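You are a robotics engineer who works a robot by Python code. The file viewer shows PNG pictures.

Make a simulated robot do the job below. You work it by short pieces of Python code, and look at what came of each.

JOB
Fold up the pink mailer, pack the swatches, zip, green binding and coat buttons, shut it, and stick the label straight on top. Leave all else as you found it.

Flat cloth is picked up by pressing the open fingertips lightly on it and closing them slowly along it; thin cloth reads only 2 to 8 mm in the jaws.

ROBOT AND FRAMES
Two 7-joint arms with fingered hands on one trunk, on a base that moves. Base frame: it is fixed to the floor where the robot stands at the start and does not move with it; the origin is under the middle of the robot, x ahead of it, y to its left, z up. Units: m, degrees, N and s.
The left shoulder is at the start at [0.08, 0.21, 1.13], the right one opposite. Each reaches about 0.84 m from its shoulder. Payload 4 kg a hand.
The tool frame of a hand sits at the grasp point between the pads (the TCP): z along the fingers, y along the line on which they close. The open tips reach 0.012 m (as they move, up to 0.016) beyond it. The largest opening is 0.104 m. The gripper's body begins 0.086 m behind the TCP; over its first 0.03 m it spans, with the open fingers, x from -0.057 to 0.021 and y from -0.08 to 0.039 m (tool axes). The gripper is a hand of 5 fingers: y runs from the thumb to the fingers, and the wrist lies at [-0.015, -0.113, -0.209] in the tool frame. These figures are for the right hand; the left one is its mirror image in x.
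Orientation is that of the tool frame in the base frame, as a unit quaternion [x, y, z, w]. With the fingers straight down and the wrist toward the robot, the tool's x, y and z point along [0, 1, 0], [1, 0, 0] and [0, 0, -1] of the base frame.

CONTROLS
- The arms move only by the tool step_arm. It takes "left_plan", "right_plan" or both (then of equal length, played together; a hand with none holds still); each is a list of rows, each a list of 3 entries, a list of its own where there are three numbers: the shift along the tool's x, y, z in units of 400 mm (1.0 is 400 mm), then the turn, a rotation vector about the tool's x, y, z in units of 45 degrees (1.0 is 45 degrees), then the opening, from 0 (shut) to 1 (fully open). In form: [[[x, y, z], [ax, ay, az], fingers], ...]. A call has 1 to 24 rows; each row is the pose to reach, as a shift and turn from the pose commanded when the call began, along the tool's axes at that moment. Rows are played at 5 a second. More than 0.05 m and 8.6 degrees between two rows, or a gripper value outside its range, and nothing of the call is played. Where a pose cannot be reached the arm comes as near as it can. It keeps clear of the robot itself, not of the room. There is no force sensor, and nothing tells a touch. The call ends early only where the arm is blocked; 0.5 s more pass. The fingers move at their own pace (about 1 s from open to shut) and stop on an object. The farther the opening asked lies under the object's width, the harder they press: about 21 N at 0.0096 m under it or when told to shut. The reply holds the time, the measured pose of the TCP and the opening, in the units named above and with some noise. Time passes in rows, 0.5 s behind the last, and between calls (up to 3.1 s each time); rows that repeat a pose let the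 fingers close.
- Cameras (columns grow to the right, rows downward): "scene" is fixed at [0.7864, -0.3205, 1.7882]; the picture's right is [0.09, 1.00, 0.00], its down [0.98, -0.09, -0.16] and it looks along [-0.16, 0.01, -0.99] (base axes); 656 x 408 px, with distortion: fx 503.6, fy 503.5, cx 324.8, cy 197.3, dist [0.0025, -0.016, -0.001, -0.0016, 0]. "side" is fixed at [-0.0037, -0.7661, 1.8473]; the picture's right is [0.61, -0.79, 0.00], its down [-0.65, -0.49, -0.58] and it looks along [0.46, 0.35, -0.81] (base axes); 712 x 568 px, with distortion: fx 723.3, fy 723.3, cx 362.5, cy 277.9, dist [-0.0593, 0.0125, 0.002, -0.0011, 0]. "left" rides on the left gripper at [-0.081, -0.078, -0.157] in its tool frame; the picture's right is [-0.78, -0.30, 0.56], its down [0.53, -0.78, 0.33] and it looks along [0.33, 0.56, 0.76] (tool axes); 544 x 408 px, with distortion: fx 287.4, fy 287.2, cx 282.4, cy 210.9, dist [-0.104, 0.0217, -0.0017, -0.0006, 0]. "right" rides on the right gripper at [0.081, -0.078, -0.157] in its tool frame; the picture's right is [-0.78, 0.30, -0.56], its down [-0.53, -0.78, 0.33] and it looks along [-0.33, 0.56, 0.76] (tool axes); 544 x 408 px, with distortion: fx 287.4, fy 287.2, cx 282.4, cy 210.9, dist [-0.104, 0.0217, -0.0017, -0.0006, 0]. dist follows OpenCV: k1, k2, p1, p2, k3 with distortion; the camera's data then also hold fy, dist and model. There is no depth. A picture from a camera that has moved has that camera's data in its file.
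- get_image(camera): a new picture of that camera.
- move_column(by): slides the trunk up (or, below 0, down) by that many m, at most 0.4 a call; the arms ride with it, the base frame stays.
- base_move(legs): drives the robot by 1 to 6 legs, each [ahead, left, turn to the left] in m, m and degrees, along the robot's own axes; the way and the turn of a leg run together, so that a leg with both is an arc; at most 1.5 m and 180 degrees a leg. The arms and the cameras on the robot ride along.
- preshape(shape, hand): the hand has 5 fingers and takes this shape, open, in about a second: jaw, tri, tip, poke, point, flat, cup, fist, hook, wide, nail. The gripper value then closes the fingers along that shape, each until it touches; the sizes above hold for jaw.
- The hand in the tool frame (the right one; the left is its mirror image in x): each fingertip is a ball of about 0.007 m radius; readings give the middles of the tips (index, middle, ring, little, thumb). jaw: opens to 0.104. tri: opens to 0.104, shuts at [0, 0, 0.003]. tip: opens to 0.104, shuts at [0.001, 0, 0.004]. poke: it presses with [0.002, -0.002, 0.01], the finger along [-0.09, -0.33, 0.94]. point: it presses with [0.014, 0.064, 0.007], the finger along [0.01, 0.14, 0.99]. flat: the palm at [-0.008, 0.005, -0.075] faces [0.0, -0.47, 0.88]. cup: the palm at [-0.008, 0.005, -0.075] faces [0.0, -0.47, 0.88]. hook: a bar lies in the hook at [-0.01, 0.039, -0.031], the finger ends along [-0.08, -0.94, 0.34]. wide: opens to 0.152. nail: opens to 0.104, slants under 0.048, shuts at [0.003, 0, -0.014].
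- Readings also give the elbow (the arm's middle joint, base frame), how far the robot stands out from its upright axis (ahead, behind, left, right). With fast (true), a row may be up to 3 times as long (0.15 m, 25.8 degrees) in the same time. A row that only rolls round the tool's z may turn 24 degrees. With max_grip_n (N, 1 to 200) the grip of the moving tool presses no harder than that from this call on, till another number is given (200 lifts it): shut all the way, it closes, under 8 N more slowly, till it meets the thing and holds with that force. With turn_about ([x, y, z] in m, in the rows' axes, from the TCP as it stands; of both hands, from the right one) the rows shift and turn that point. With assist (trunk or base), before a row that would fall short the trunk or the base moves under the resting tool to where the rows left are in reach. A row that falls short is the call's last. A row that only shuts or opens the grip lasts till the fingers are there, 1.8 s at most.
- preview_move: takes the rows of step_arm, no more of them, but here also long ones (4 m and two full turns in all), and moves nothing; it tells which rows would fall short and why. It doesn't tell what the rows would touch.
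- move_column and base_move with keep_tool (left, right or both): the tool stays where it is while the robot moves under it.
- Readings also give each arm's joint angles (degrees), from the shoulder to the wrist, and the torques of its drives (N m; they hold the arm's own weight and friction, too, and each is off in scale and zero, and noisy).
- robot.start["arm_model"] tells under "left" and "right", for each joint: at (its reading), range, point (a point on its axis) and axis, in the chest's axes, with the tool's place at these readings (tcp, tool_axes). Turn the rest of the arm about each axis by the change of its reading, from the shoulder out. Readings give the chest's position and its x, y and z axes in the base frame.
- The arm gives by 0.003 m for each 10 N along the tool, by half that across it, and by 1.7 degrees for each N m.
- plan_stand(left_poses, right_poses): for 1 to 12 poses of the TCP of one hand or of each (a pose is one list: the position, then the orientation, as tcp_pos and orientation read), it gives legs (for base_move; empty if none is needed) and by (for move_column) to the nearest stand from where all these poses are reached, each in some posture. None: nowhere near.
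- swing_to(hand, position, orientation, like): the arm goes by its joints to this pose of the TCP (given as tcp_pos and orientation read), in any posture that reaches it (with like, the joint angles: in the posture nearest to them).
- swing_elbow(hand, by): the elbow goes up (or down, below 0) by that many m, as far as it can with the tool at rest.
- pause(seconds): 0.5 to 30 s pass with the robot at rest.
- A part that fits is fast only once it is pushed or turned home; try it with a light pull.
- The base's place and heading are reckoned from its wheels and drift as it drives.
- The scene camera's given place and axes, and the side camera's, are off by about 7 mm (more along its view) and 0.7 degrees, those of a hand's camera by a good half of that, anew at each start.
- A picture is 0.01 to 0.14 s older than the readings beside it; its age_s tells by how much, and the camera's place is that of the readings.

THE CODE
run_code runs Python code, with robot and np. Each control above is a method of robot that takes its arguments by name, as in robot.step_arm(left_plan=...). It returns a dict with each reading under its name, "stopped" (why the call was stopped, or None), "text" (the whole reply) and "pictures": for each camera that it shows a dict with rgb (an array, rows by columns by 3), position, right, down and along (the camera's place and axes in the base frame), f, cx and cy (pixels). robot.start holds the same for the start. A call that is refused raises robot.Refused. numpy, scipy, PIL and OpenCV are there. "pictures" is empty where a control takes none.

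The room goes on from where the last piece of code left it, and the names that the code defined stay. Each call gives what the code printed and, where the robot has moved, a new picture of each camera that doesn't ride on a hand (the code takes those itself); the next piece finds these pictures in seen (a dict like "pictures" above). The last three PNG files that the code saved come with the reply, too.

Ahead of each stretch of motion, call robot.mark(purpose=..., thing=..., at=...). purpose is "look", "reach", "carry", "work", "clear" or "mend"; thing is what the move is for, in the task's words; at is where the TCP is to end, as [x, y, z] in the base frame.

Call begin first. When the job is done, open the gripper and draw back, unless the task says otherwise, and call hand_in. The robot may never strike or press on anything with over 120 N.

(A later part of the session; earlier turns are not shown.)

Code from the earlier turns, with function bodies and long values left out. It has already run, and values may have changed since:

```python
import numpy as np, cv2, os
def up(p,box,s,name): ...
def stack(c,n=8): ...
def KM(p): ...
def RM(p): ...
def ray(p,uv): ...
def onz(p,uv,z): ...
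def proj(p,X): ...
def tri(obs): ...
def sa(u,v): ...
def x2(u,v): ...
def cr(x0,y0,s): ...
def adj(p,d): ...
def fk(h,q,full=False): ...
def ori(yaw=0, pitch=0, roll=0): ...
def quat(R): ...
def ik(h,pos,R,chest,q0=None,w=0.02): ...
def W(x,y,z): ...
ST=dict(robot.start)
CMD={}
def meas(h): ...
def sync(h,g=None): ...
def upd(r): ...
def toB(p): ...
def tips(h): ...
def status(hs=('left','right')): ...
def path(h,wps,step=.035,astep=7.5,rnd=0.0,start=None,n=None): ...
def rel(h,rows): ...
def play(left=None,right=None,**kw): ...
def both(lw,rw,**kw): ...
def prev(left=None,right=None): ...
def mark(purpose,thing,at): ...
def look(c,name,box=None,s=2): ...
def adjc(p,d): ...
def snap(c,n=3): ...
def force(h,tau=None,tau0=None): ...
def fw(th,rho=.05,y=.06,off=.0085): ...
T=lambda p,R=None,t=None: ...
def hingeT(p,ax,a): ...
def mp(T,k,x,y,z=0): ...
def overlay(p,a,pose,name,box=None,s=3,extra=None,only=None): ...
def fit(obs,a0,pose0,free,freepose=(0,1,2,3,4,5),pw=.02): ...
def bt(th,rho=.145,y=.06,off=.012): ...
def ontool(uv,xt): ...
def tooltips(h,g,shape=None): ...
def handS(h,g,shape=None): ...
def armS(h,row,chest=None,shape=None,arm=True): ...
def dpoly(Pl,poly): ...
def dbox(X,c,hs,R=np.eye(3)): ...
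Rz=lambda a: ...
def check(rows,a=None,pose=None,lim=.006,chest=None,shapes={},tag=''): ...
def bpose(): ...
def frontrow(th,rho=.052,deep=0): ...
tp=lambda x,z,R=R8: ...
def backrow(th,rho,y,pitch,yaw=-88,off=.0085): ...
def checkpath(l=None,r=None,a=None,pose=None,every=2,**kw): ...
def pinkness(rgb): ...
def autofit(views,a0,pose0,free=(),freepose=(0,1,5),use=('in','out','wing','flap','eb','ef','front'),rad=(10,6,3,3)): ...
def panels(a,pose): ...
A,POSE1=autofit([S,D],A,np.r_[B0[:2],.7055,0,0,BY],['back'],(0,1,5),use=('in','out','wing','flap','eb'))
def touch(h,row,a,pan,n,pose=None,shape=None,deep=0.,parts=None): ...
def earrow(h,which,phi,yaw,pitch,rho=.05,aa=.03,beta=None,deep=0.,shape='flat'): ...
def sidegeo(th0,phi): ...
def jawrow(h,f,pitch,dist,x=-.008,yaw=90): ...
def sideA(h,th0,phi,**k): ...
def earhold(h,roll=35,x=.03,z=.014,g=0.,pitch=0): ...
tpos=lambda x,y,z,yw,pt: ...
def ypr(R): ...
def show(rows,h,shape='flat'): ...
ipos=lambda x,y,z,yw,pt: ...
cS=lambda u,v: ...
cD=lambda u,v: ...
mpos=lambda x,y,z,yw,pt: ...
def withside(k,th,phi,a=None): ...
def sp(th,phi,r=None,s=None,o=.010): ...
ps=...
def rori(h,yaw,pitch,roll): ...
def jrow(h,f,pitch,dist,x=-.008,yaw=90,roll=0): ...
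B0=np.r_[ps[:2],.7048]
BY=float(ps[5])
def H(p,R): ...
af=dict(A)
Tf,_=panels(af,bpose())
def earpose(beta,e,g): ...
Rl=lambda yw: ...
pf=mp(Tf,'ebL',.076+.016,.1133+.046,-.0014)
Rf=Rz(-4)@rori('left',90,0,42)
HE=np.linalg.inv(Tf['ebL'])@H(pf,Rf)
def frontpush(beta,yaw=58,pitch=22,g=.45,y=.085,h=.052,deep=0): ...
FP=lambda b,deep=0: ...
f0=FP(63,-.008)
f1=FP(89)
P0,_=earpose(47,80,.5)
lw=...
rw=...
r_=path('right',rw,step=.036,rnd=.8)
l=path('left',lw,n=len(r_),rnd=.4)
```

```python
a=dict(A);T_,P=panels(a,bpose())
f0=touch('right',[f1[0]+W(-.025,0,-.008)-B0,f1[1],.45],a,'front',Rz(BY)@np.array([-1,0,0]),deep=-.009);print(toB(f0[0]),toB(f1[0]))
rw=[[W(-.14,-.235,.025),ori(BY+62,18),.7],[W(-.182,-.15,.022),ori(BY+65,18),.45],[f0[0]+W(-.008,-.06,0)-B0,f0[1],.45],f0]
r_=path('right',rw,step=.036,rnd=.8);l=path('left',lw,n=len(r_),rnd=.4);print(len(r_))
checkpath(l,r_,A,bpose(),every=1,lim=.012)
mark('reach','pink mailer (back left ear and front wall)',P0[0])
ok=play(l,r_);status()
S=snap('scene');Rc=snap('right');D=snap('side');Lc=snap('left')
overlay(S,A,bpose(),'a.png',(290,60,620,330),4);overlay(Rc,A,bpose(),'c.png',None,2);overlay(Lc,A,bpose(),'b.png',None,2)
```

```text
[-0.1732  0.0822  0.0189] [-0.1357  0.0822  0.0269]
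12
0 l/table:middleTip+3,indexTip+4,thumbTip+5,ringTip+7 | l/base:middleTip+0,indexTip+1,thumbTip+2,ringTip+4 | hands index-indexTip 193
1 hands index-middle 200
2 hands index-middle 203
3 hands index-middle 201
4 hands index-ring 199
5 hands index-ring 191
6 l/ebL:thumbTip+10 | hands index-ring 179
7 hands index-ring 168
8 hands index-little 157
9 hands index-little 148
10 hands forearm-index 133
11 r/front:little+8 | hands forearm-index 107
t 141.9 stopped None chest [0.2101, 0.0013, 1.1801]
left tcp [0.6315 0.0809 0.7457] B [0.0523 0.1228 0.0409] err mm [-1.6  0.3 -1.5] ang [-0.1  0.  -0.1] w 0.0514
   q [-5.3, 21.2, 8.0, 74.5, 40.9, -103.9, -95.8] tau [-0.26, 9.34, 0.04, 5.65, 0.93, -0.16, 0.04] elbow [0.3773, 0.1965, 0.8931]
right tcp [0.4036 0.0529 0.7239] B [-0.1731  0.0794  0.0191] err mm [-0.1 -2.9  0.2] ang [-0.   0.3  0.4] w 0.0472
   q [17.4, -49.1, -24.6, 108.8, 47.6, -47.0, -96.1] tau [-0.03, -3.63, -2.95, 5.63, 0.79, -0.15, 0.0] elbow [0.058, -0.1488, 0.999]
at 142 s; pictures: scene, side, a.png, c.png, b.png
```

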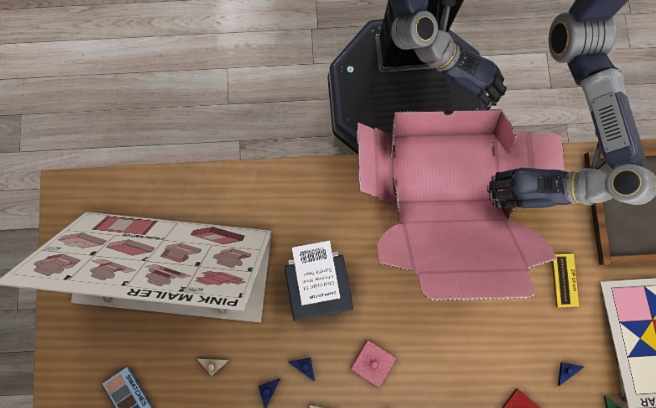

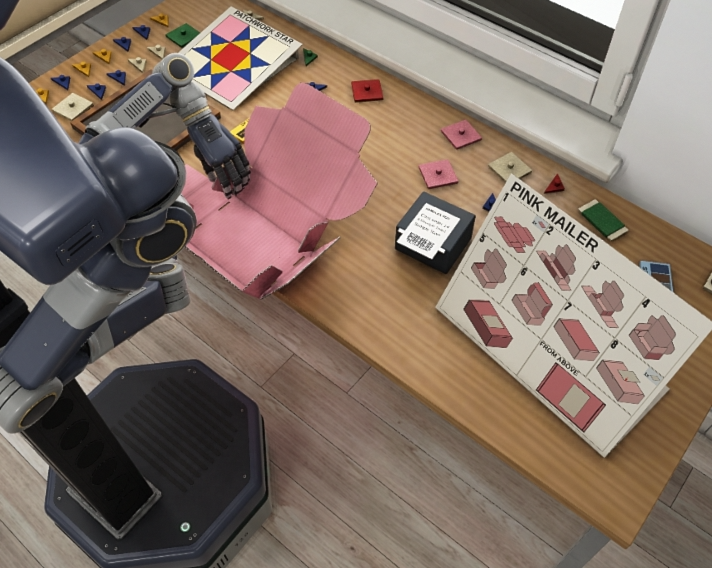

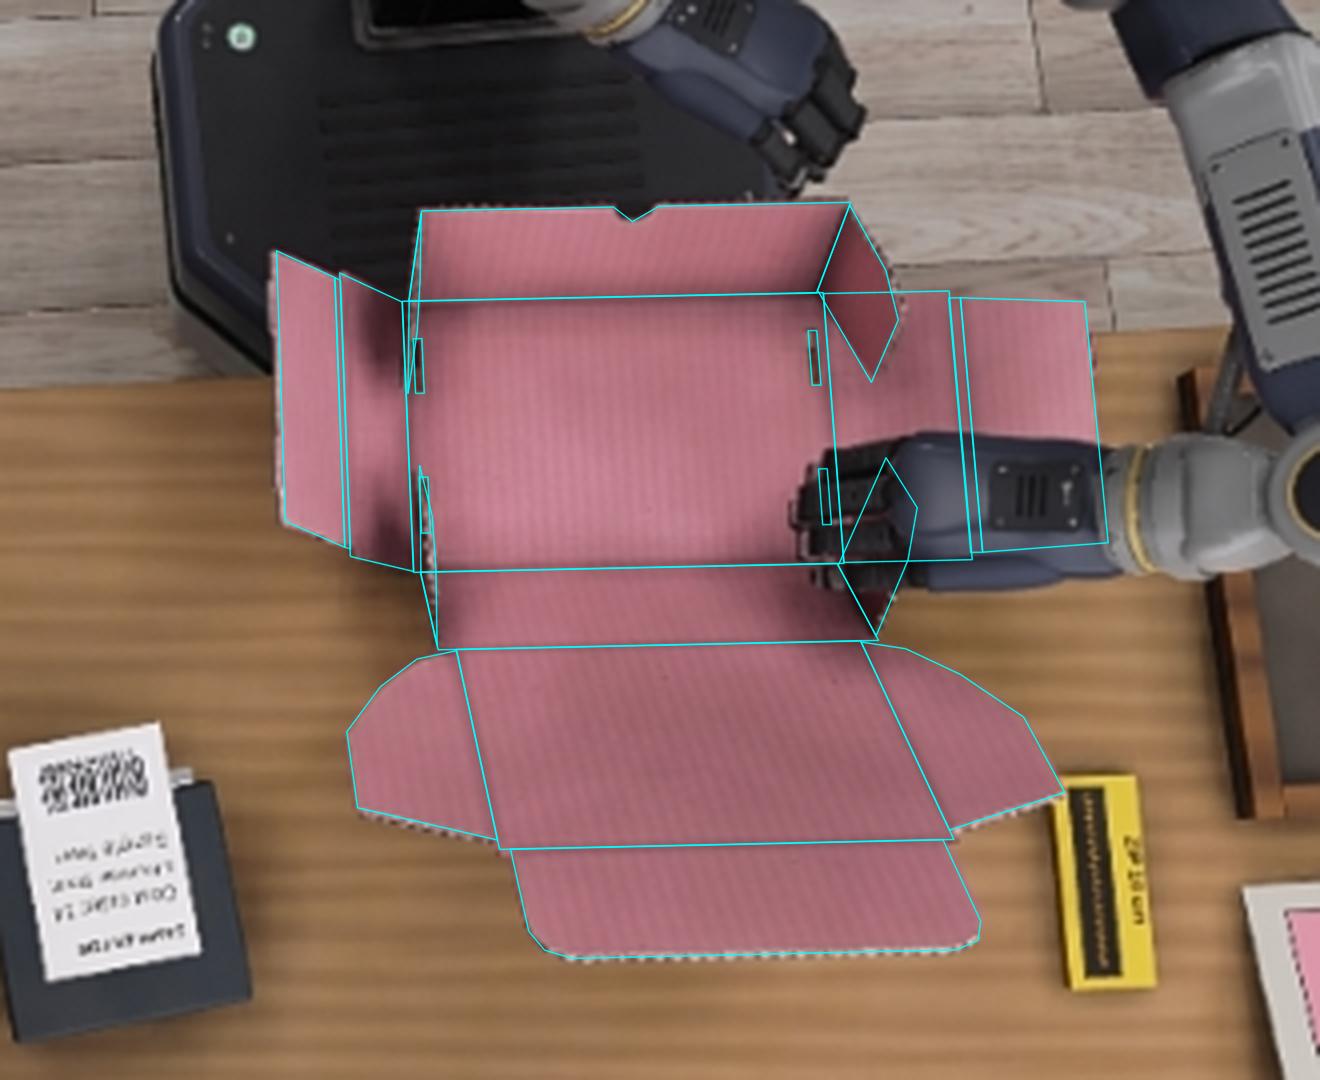

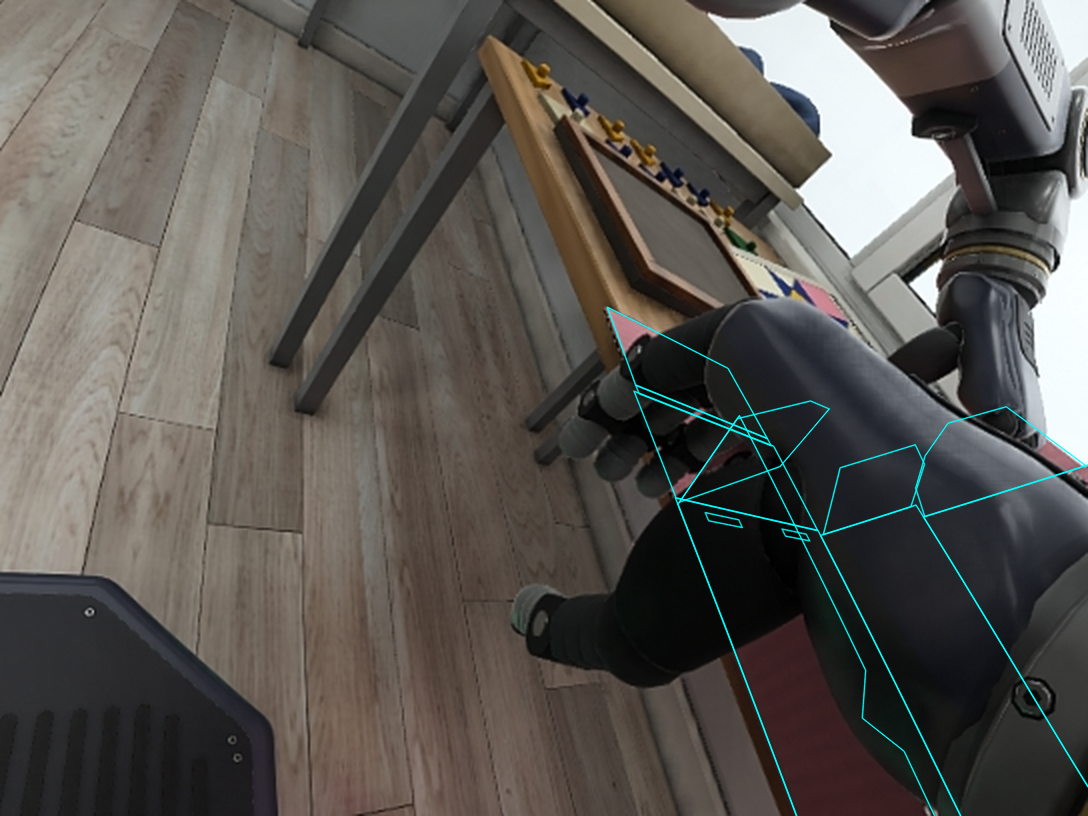

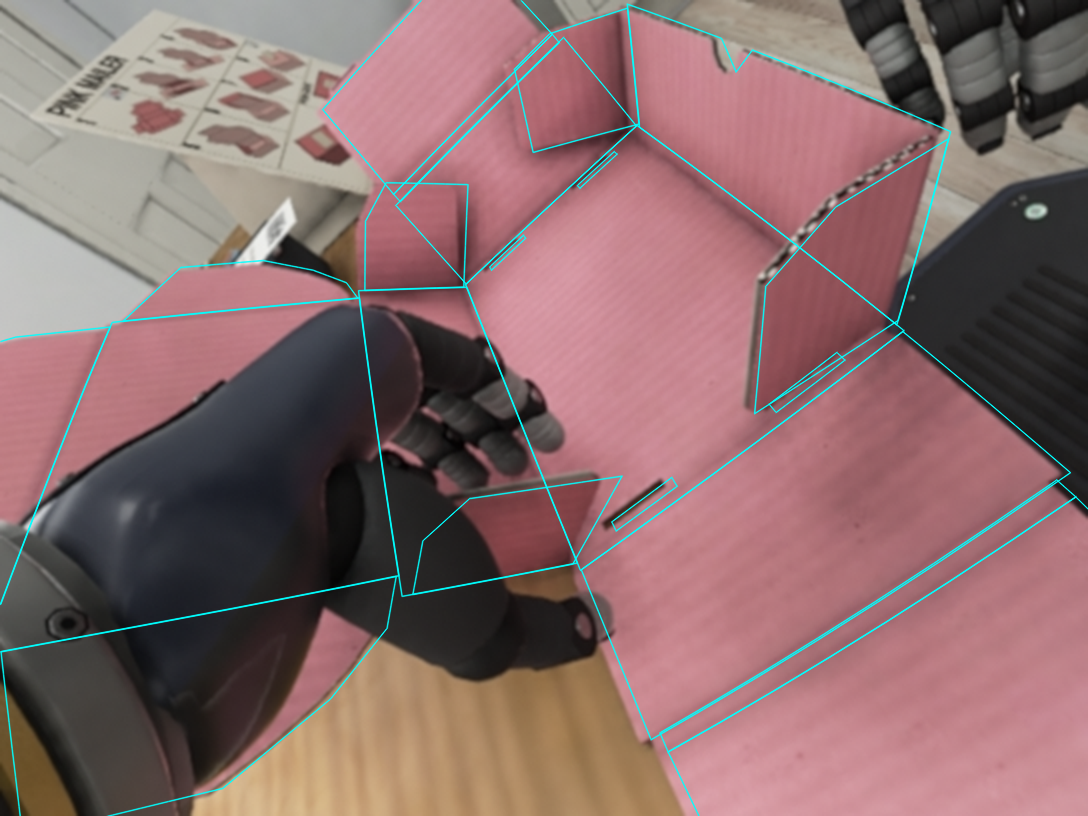

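```python
dx=W(.003,0,.001)-B0
l=[[P0[0]+dx,P0[1],.3],[P0[0]+dx,P0[1],.12],[P0[0]+dx,P0[1],0.],[P0[0]+dx,P0[1],0.]]
tauL0=np.array(ST['left_joint torques']);tauR0=np.array(ST['right_joint torques'])
mark('reach','pink mailer (back left ear)',l[-1][0])
ok=play(l);status(['left'])
print(np.array(ST['left_fingertips']))
S=snap('scene');Lc=snap('left')
overlay(S,A,bpose(),'a.png',(290,60,620,330),4);overlay(Lc,A,bpose(),'b.png',None,2)
```

```text
t 144.7 stopped None chest [0.2102, 0.0014, 1.18]
left tcp [0.6349 0.0795 0.7473] B [0.0558 0.1217 0.0425] err mm [-1.2 -0.9 -0.9] ang [-0.2  0.  -0.1] w 0.0
   q [-5.3, 21.7, 8.0, 74.0, 40.9, -103.8, -95.8] tau [-0.66, 9.42, -0.17, 5.77, 1.0, -0.19, 0.07] elbow [0.3827, 0.1991, 0.8927]
[[-0.0094  0.0065  0.0035]
 [ 0.0108  0.005   0.0026]
 [ 0.0268  0.0039  0.0005]
 [ 0.0427  0.0029 -0.0115]
 [-0.0023 -0.0062  0.0024]]
at 145 s; pictures: scene, side, a.png, b.png
```

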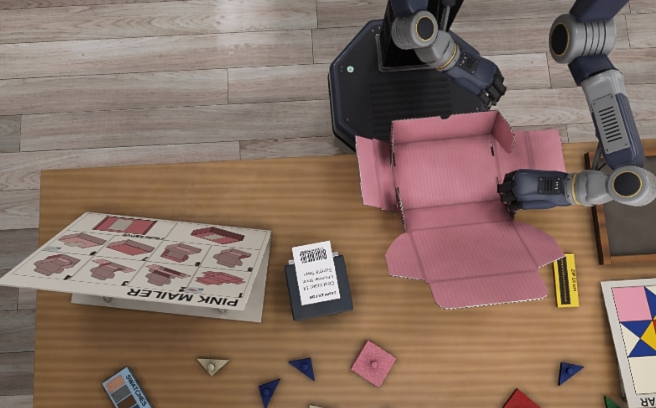

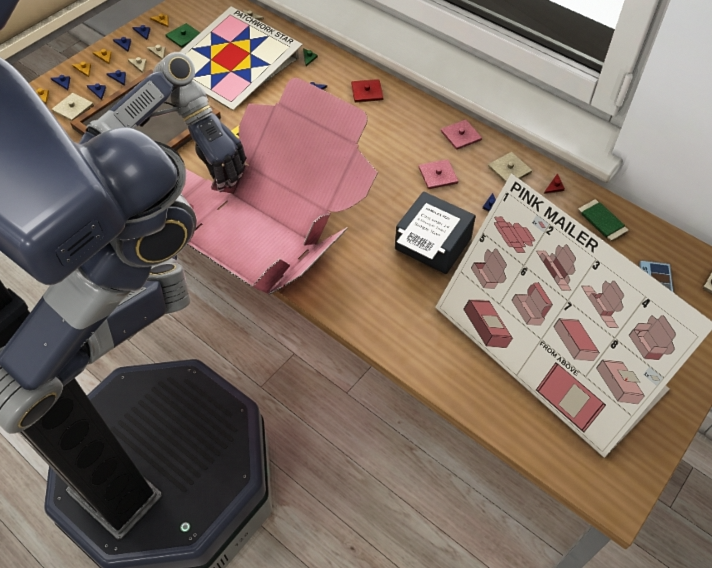

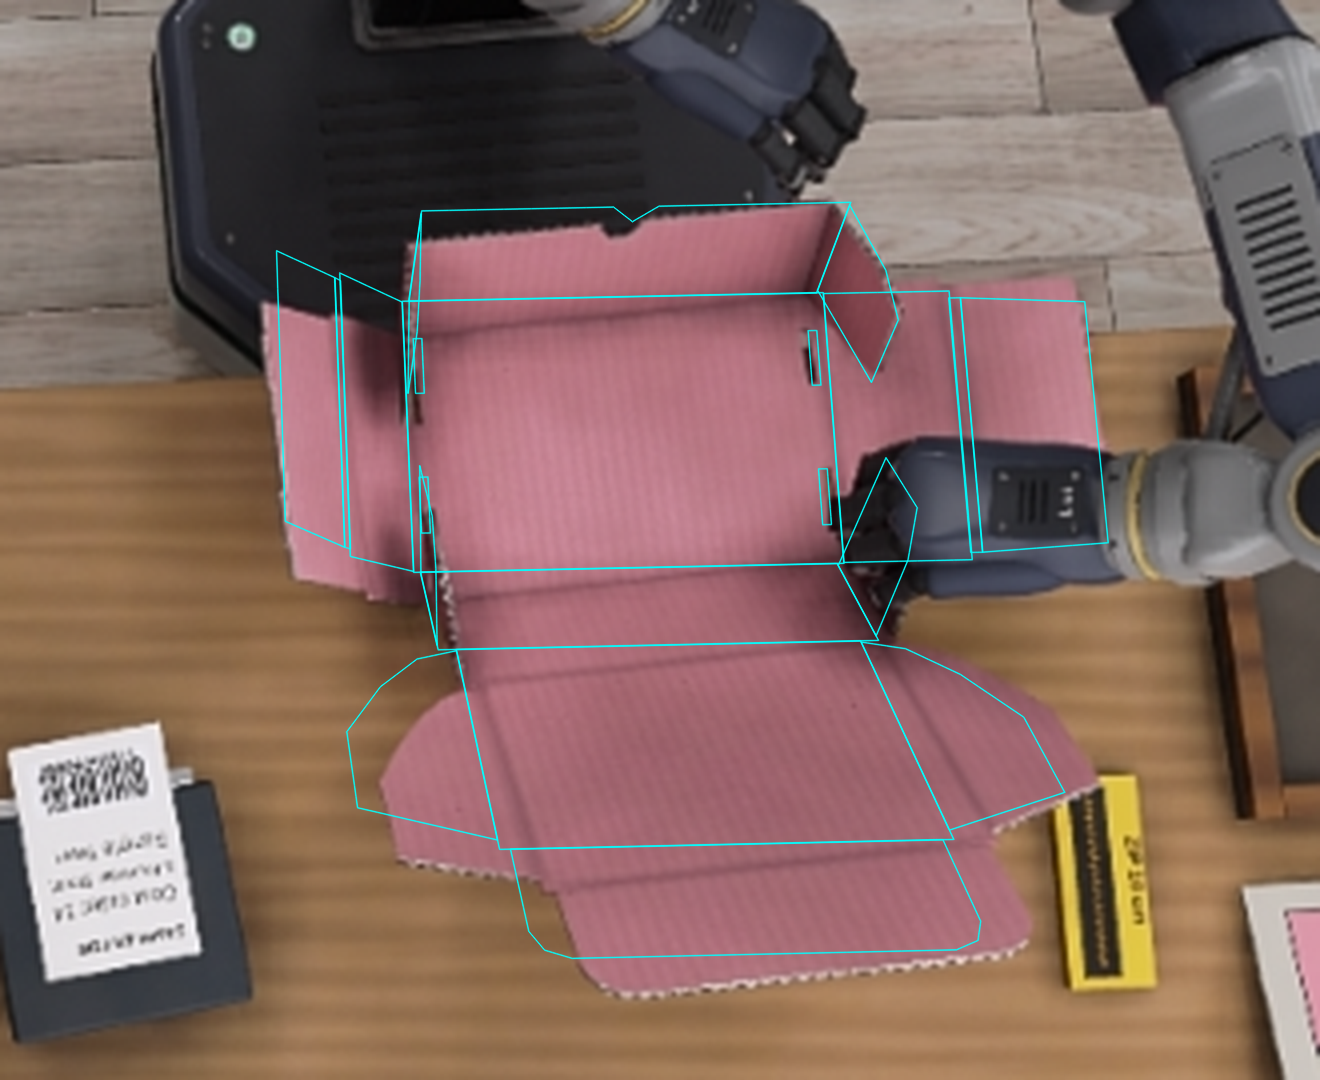

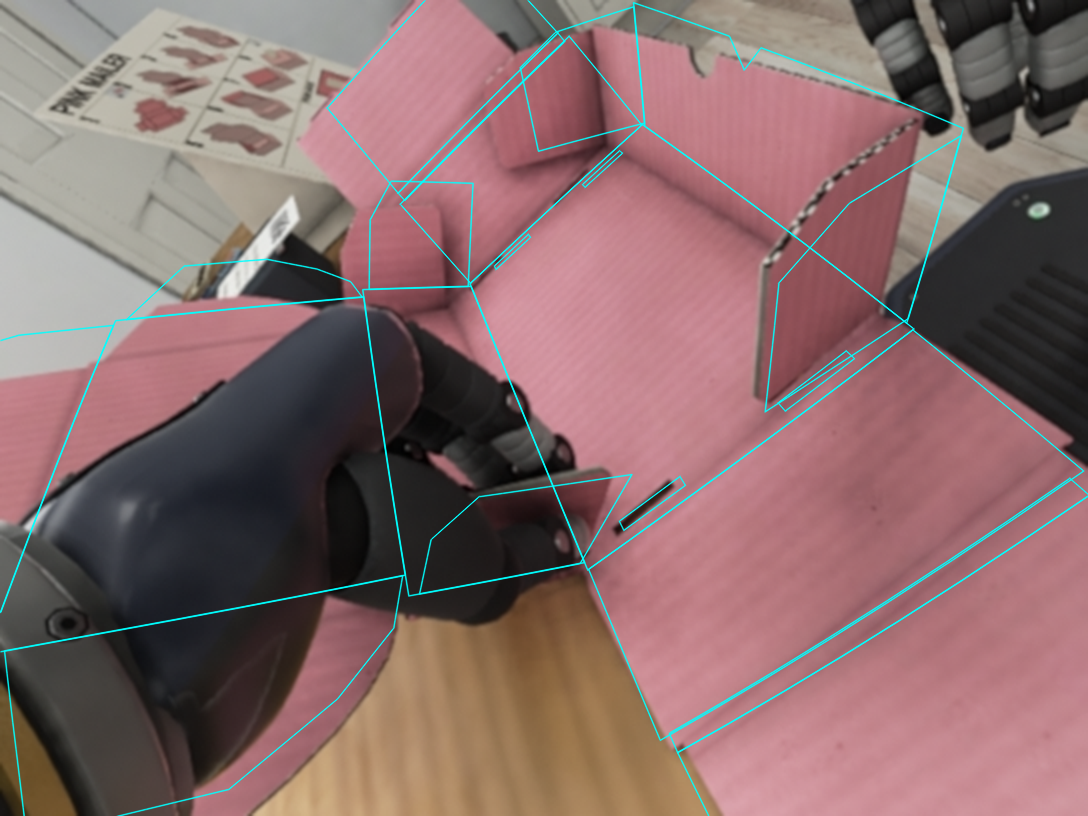

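```python
D=snap('side')
p0=ps.copy();p0[5]+=4;p0[0]+=.008
a2,ps=autofit([S,D],A,p0,free=('back','front','outR','lid'),freepose=(0,1,5),use=('in','out','wing','flap','front'))
A.update(a2);B0=np.r_[ps[:2],.7048];BY=float(ps[5])
overlay(S,A,bpose(),'a.png',(290,60,620,330),4);overlay(Lc,A,bpose(),'b.png',None,2)
for e in (76,80,84):
    a=dict(A);a['ebL']=e;T_,_=panels(a,bpose());print(e,[(np.linalg.inv(T_['ebL'])@np.r_[t,1])[:3].round(4)-[.076,.1133,0] for t in tips('left')])
```

```text
{'back': 46.4, 'front': 64.0, 'outR': 53.6, 'lid': -2.5} [ 0.5802 -0.0383  0.7055  0.      0.      0.9912] n 185 med 0.43
76 [array([0.0083, 0.0475, 0.013 ]), array([0.0225, 0.033 , 0.0123]), array([0.0347, 0.0225, 0.0118]), array([0.0543, 0.0187, 0.012 ]), array([0.0145, 0.043 , 0.0006])]
80 [array([0.0083, 0.0483, 0.0097]), array([0.0225, 0.0338, 0.0099]), array([0.0347, 0.0233, 0.0102]), array([0.0543, 0.0195, 0.0106]), array([ 0.0145,  0.0429, -0.0024])]
84 [array([0.0083, 0.0488, 0.0063]), array([0.0225, 0.0344, 0.0076]), array([0.0347, 0.0239, 0.0086]), array([0.0543, 0.0202, 0.0092]), array([ 0.0145,  0.0426, -0.0054])]
at 145 s; pictures: a.png, b.png
```

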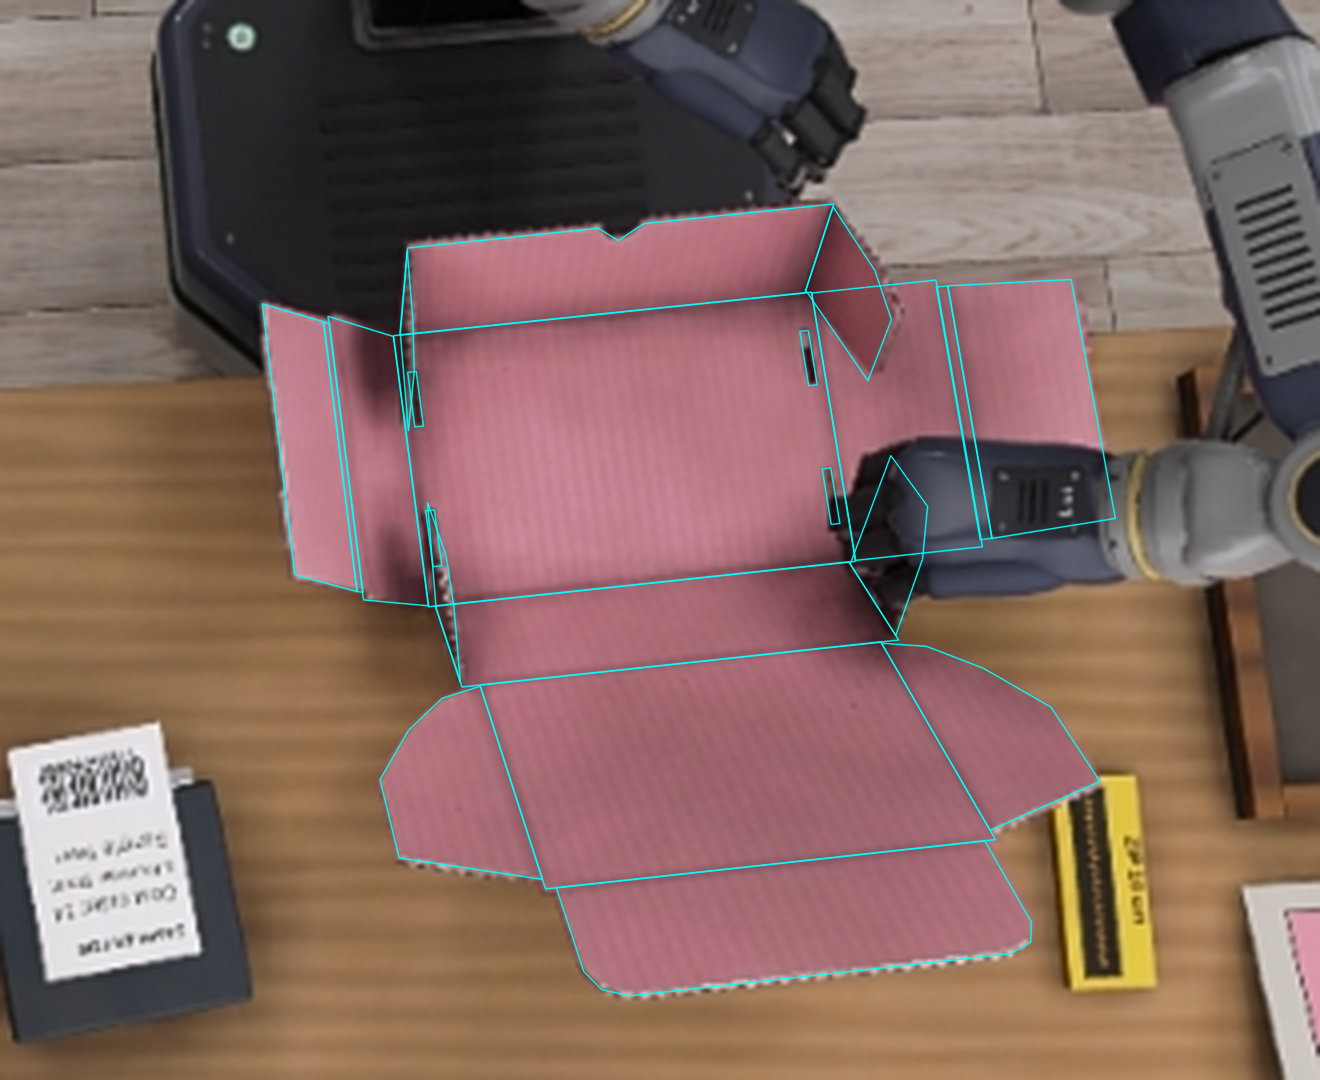

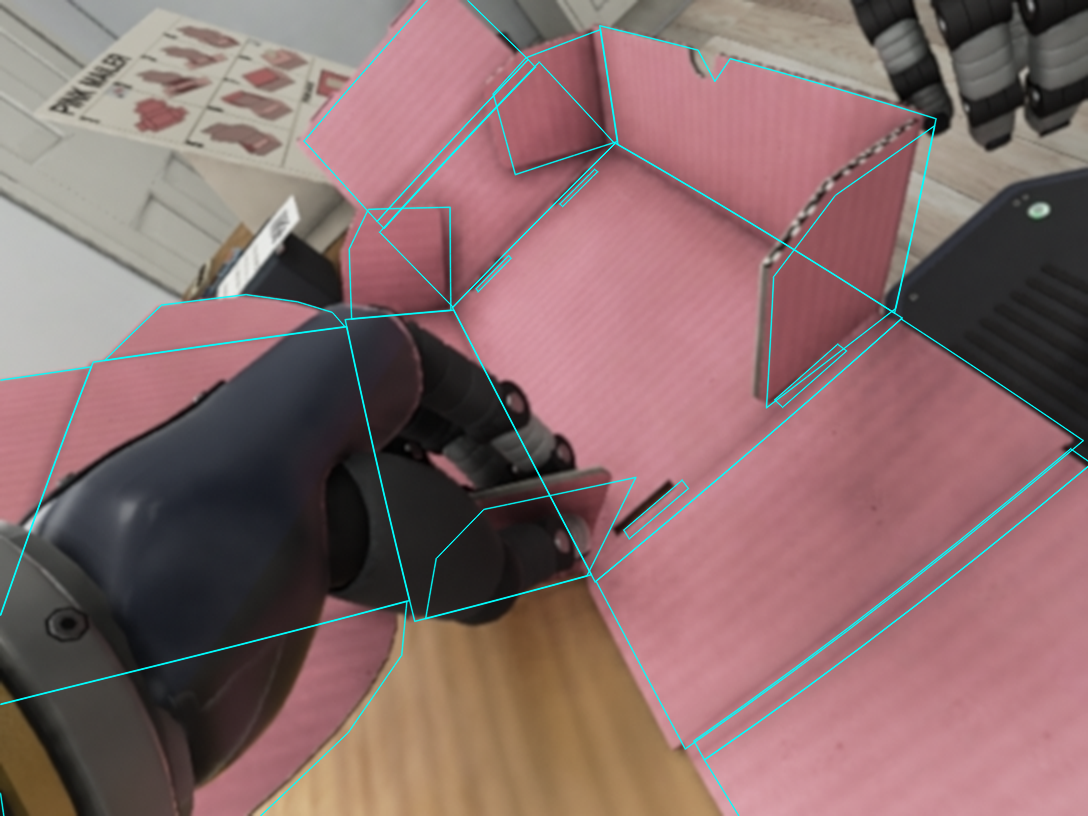

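```python
poseL=bpose()+np.r_[.002,-.0045,0,0,0,0]
a=dict(A);a['ebL']=80.5
HE=np.linalg.inv(panels(a,poseL)[0]['ebL'])@H(CMD['left'][0]+[-.001,-.001,-.001],CMD['left'][1])
def earpose(beta,e,g=0.,dz=0):
    a=dict(A);a.update(back=beta,ebL=e);T=panels(a,poseL)[0]['ebL']@HE;return [T[:3,3]+[.001,.001,.001+dz],T[:3,:3],g],a
bs=np.linspace(A['back'],80,9)[1:];l=[earpose(b,np.interp(b,[46,62,80],[80.5,81,85]))[0] for b in bs]
f1=FP(89,.002);r_=path('right',[f1],n=len(l));print(toB(f1[0]))
for b,e in((80,85),(85,87),(88,87),(90,87)):
    row,a=earpose(b,e);a.update(front=89,efL=78);print(toB(row[0]),end=' ');check({'left':row,'right':f1},a,poseL,lim=.008,tag=b)
mark('work','pink mailer (front and back walls)',l[-1][0])
ok=play(l,r_);status()
print(np.array(ST['left_fingertips']),force('left',tau0=tauL0))
S=snap('scene');Lc=snap('left');Rc=snap('right');D=snap('side')
a=dict(A);a.update(back=79,front=88,ebL=85)
overlay(S,a,bpose(),'a.png',(290,60,620,330),4);overlay(Lc,a,poseL,'b.png',None,2);overlay(Rc,a,poseL,'c.png',None,2)
```

```text
[-0.1337  0.0822  0.0269]
[0.0375 0.1143 0.0248] 80 l/ebL:indexTip-2,middleTip-1,thumbTip-0,ringTip+2 | r/front:little-0,littleTip+0 | hands palm-little 53
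[0.0355 0.1127 0.0211] 85 l/base:indexTip+7 | l/ebL:indexTip-2,middleTip-1,thumbTip-0,ringTip+2 | r/front:little-0,littleTip+0 | hands palm-little 44
[0.0345 0.1127 0.0188] 88 l/table:indexTip+7 | l/base:indexTip+5 | l/efL:palm+2 | l/ebL:indexTip-2,middleTip-1,thumbTip-0,ringTip+2 | l/outL:indexTip+6 | r/front:little-0,littleTip+0 | hands palm-little 40
[0.0339 0.1127 0.0173] 90 l/table:indexTip+6 | l/base:indexTip+3 | l/efL:palm-2 | l/ebL:indexTip-2,middleTip-1,thumbTip-0,ringTip+2 | l/outL:indexTip+4 | r/front:little-0,littleTip+0 | hands palm-little 38
t 146.9 stopped None chest [0.2097, 0.0012, 1.18]
left tcp [0.6145 0.0754 0.7306] B [0.0363 0.1131 0.0258] err mm [-1.2 -1.2  1. ] ang [0.  0.1 0.1] w 0.0
   q [-8.9, -6.7, 5.1, 99.8, 41.1, -70.3, -112.2] tau [-0.08, 3.64, -0.01, 5.48, 0.7, -0.02, 0.19] elbow [0.235, 0.2179, 0.8842]
right tcp [0.4463 0.0415 0.7302] B [-0.1325  0.0821  0.0254] err mm [ 1.2 -0.1 -1.5] ang [ 0.3 -0.   0.1] w 0.0472
   q [18.3, -38.0, -24.6, 108.3, 45.9, -57.1, -89.2] tau [0.29, -2.11, -2.2, 6.02, 0.97, 0.13, -0.01] elbow [0.0973, -0.157, 0.9553]
[[-0.0082  0.0048  0.0027]
 [ 0.0097  0.0051  0.0043]
 [ 0.0266  0.0032 -0.0004]
 [ 0.0427  0.0029 -0.0115]
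 [-0.0007 -0.0084  0.0027]] [11.3056 -5.1146 -2.6087]
at 147 s; pictures: scene, side, a.png, b.png, c.png
```

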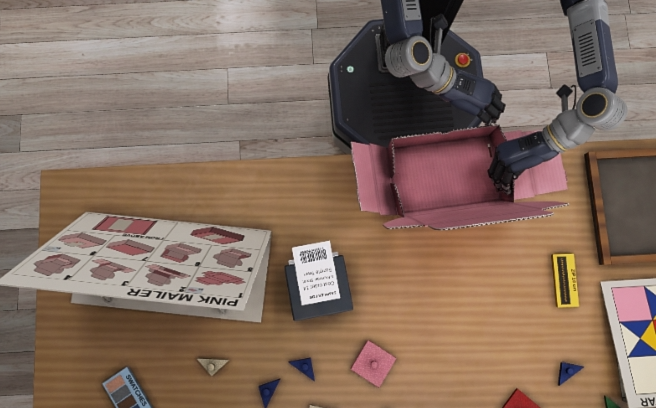

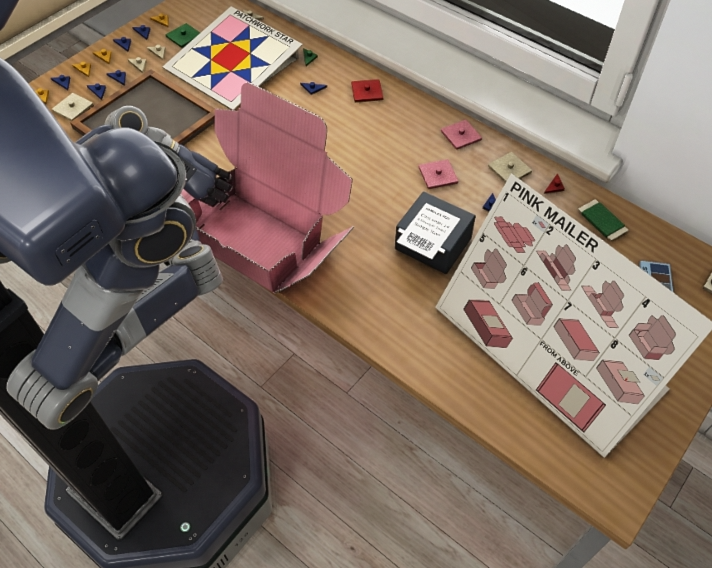

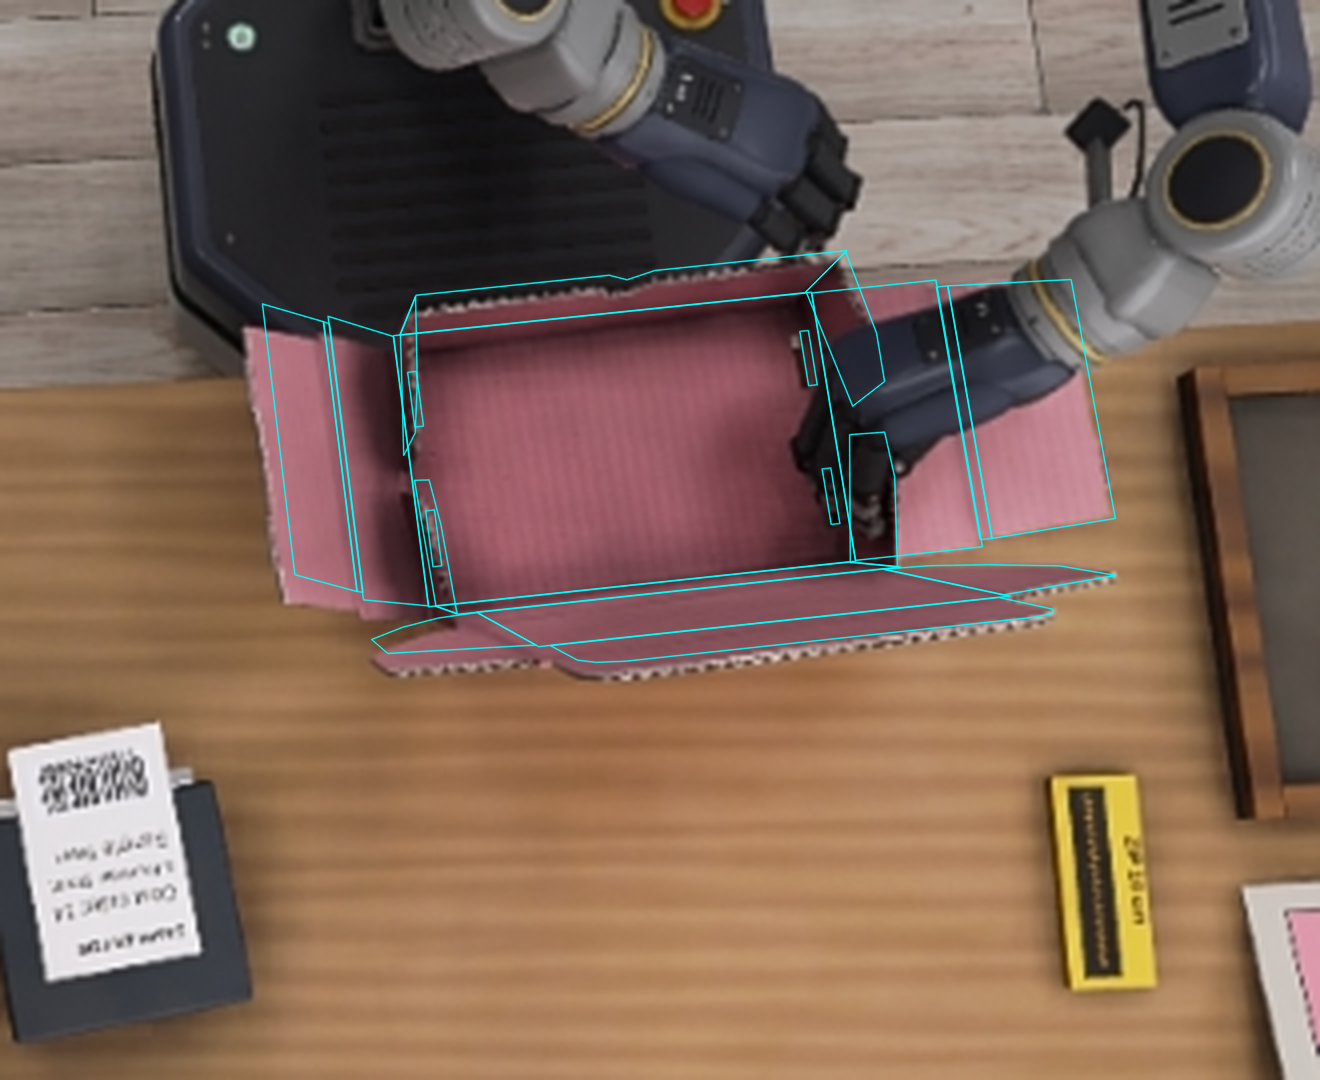

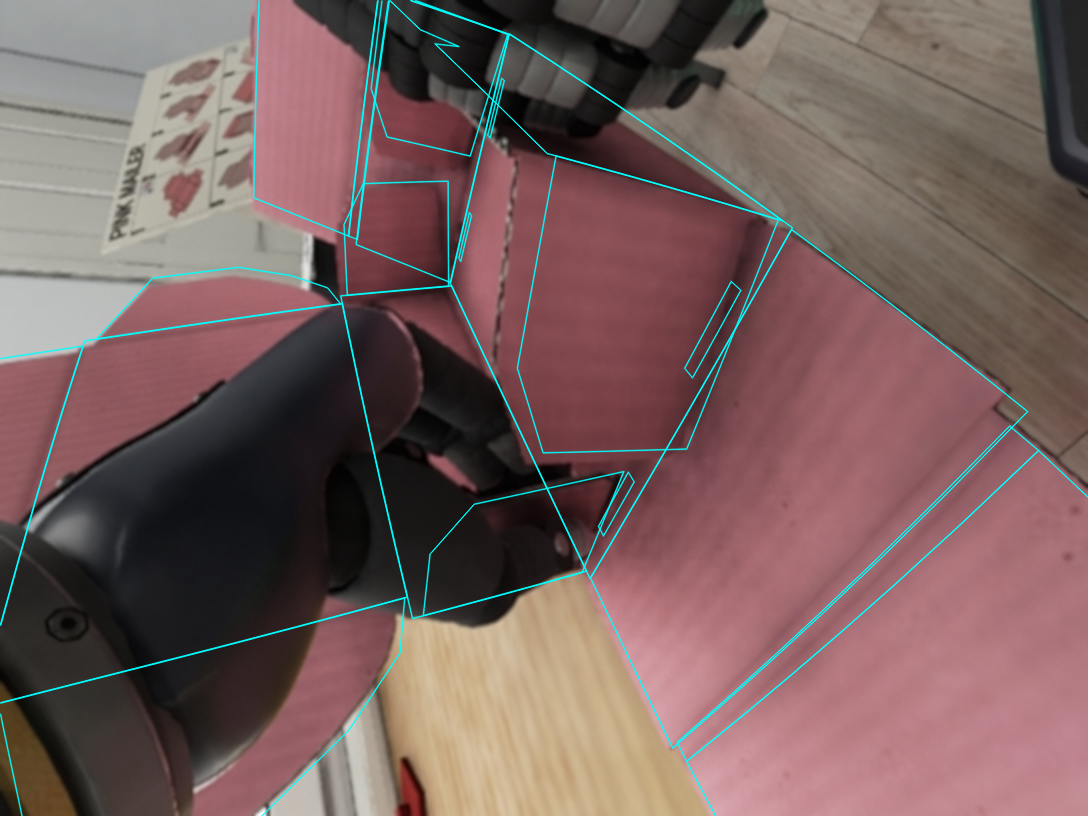

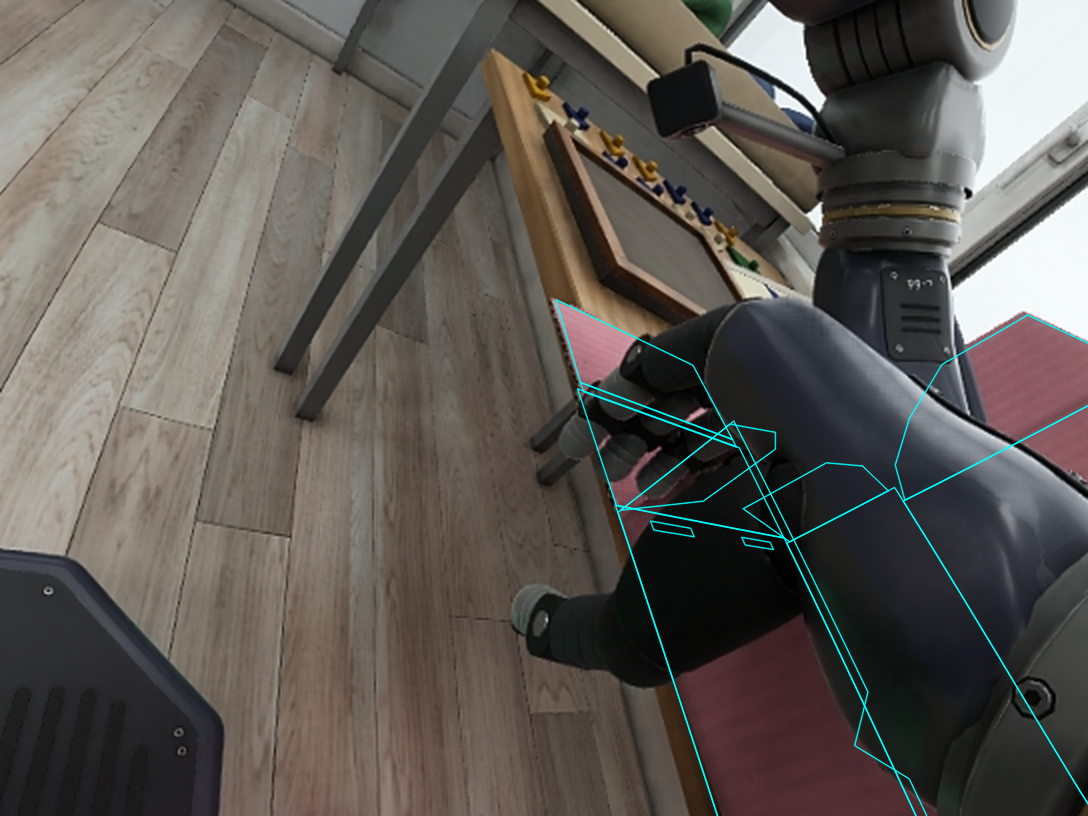

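```python
a=dict(A);a.update(back=79,front=88,ebL=85)
p0=ps.copy();p0[5]+=1.5;p0[0]+=.006;p0[1]-=.003
a2,ps=autofit([S,D],a,p0,free=('back','front','outR','lid'),freepose=(0,1,5),use=('in','out','wing','flap','front'))
up(Lc,(200,20,420,330),4,'b.png')
A.update(a2);B0=np.r_[ps[:2],.7048];BY=float(ps[5])
overlay(S,A,bpose(),'a.png',(330,90,600,260),5);overlay(Lc,A,bpose(),'c.png',(200,20,420,330),4)
print([toB(t).round(4) for t in tips('left')])
```

```text
{'back': 80.7, 'front': 88.6, 'outR': 51.7, 'lid': -3.7} [ 0.5867 -0.042   0.7055  0.      0.      2.5969] n 155 med 0.36
[array([0.0268, 0.1125, 0.019 ]), array([0.0424, 0.1089, 0.0271]), array([0.0544, 0.1081, 0.0401]), array([0.062 , 0.1064, 0.058 ]), array([0.0355, 0.1241, 0.0234])]
at 147 s; pictures: b.png, a.png, c.png
```

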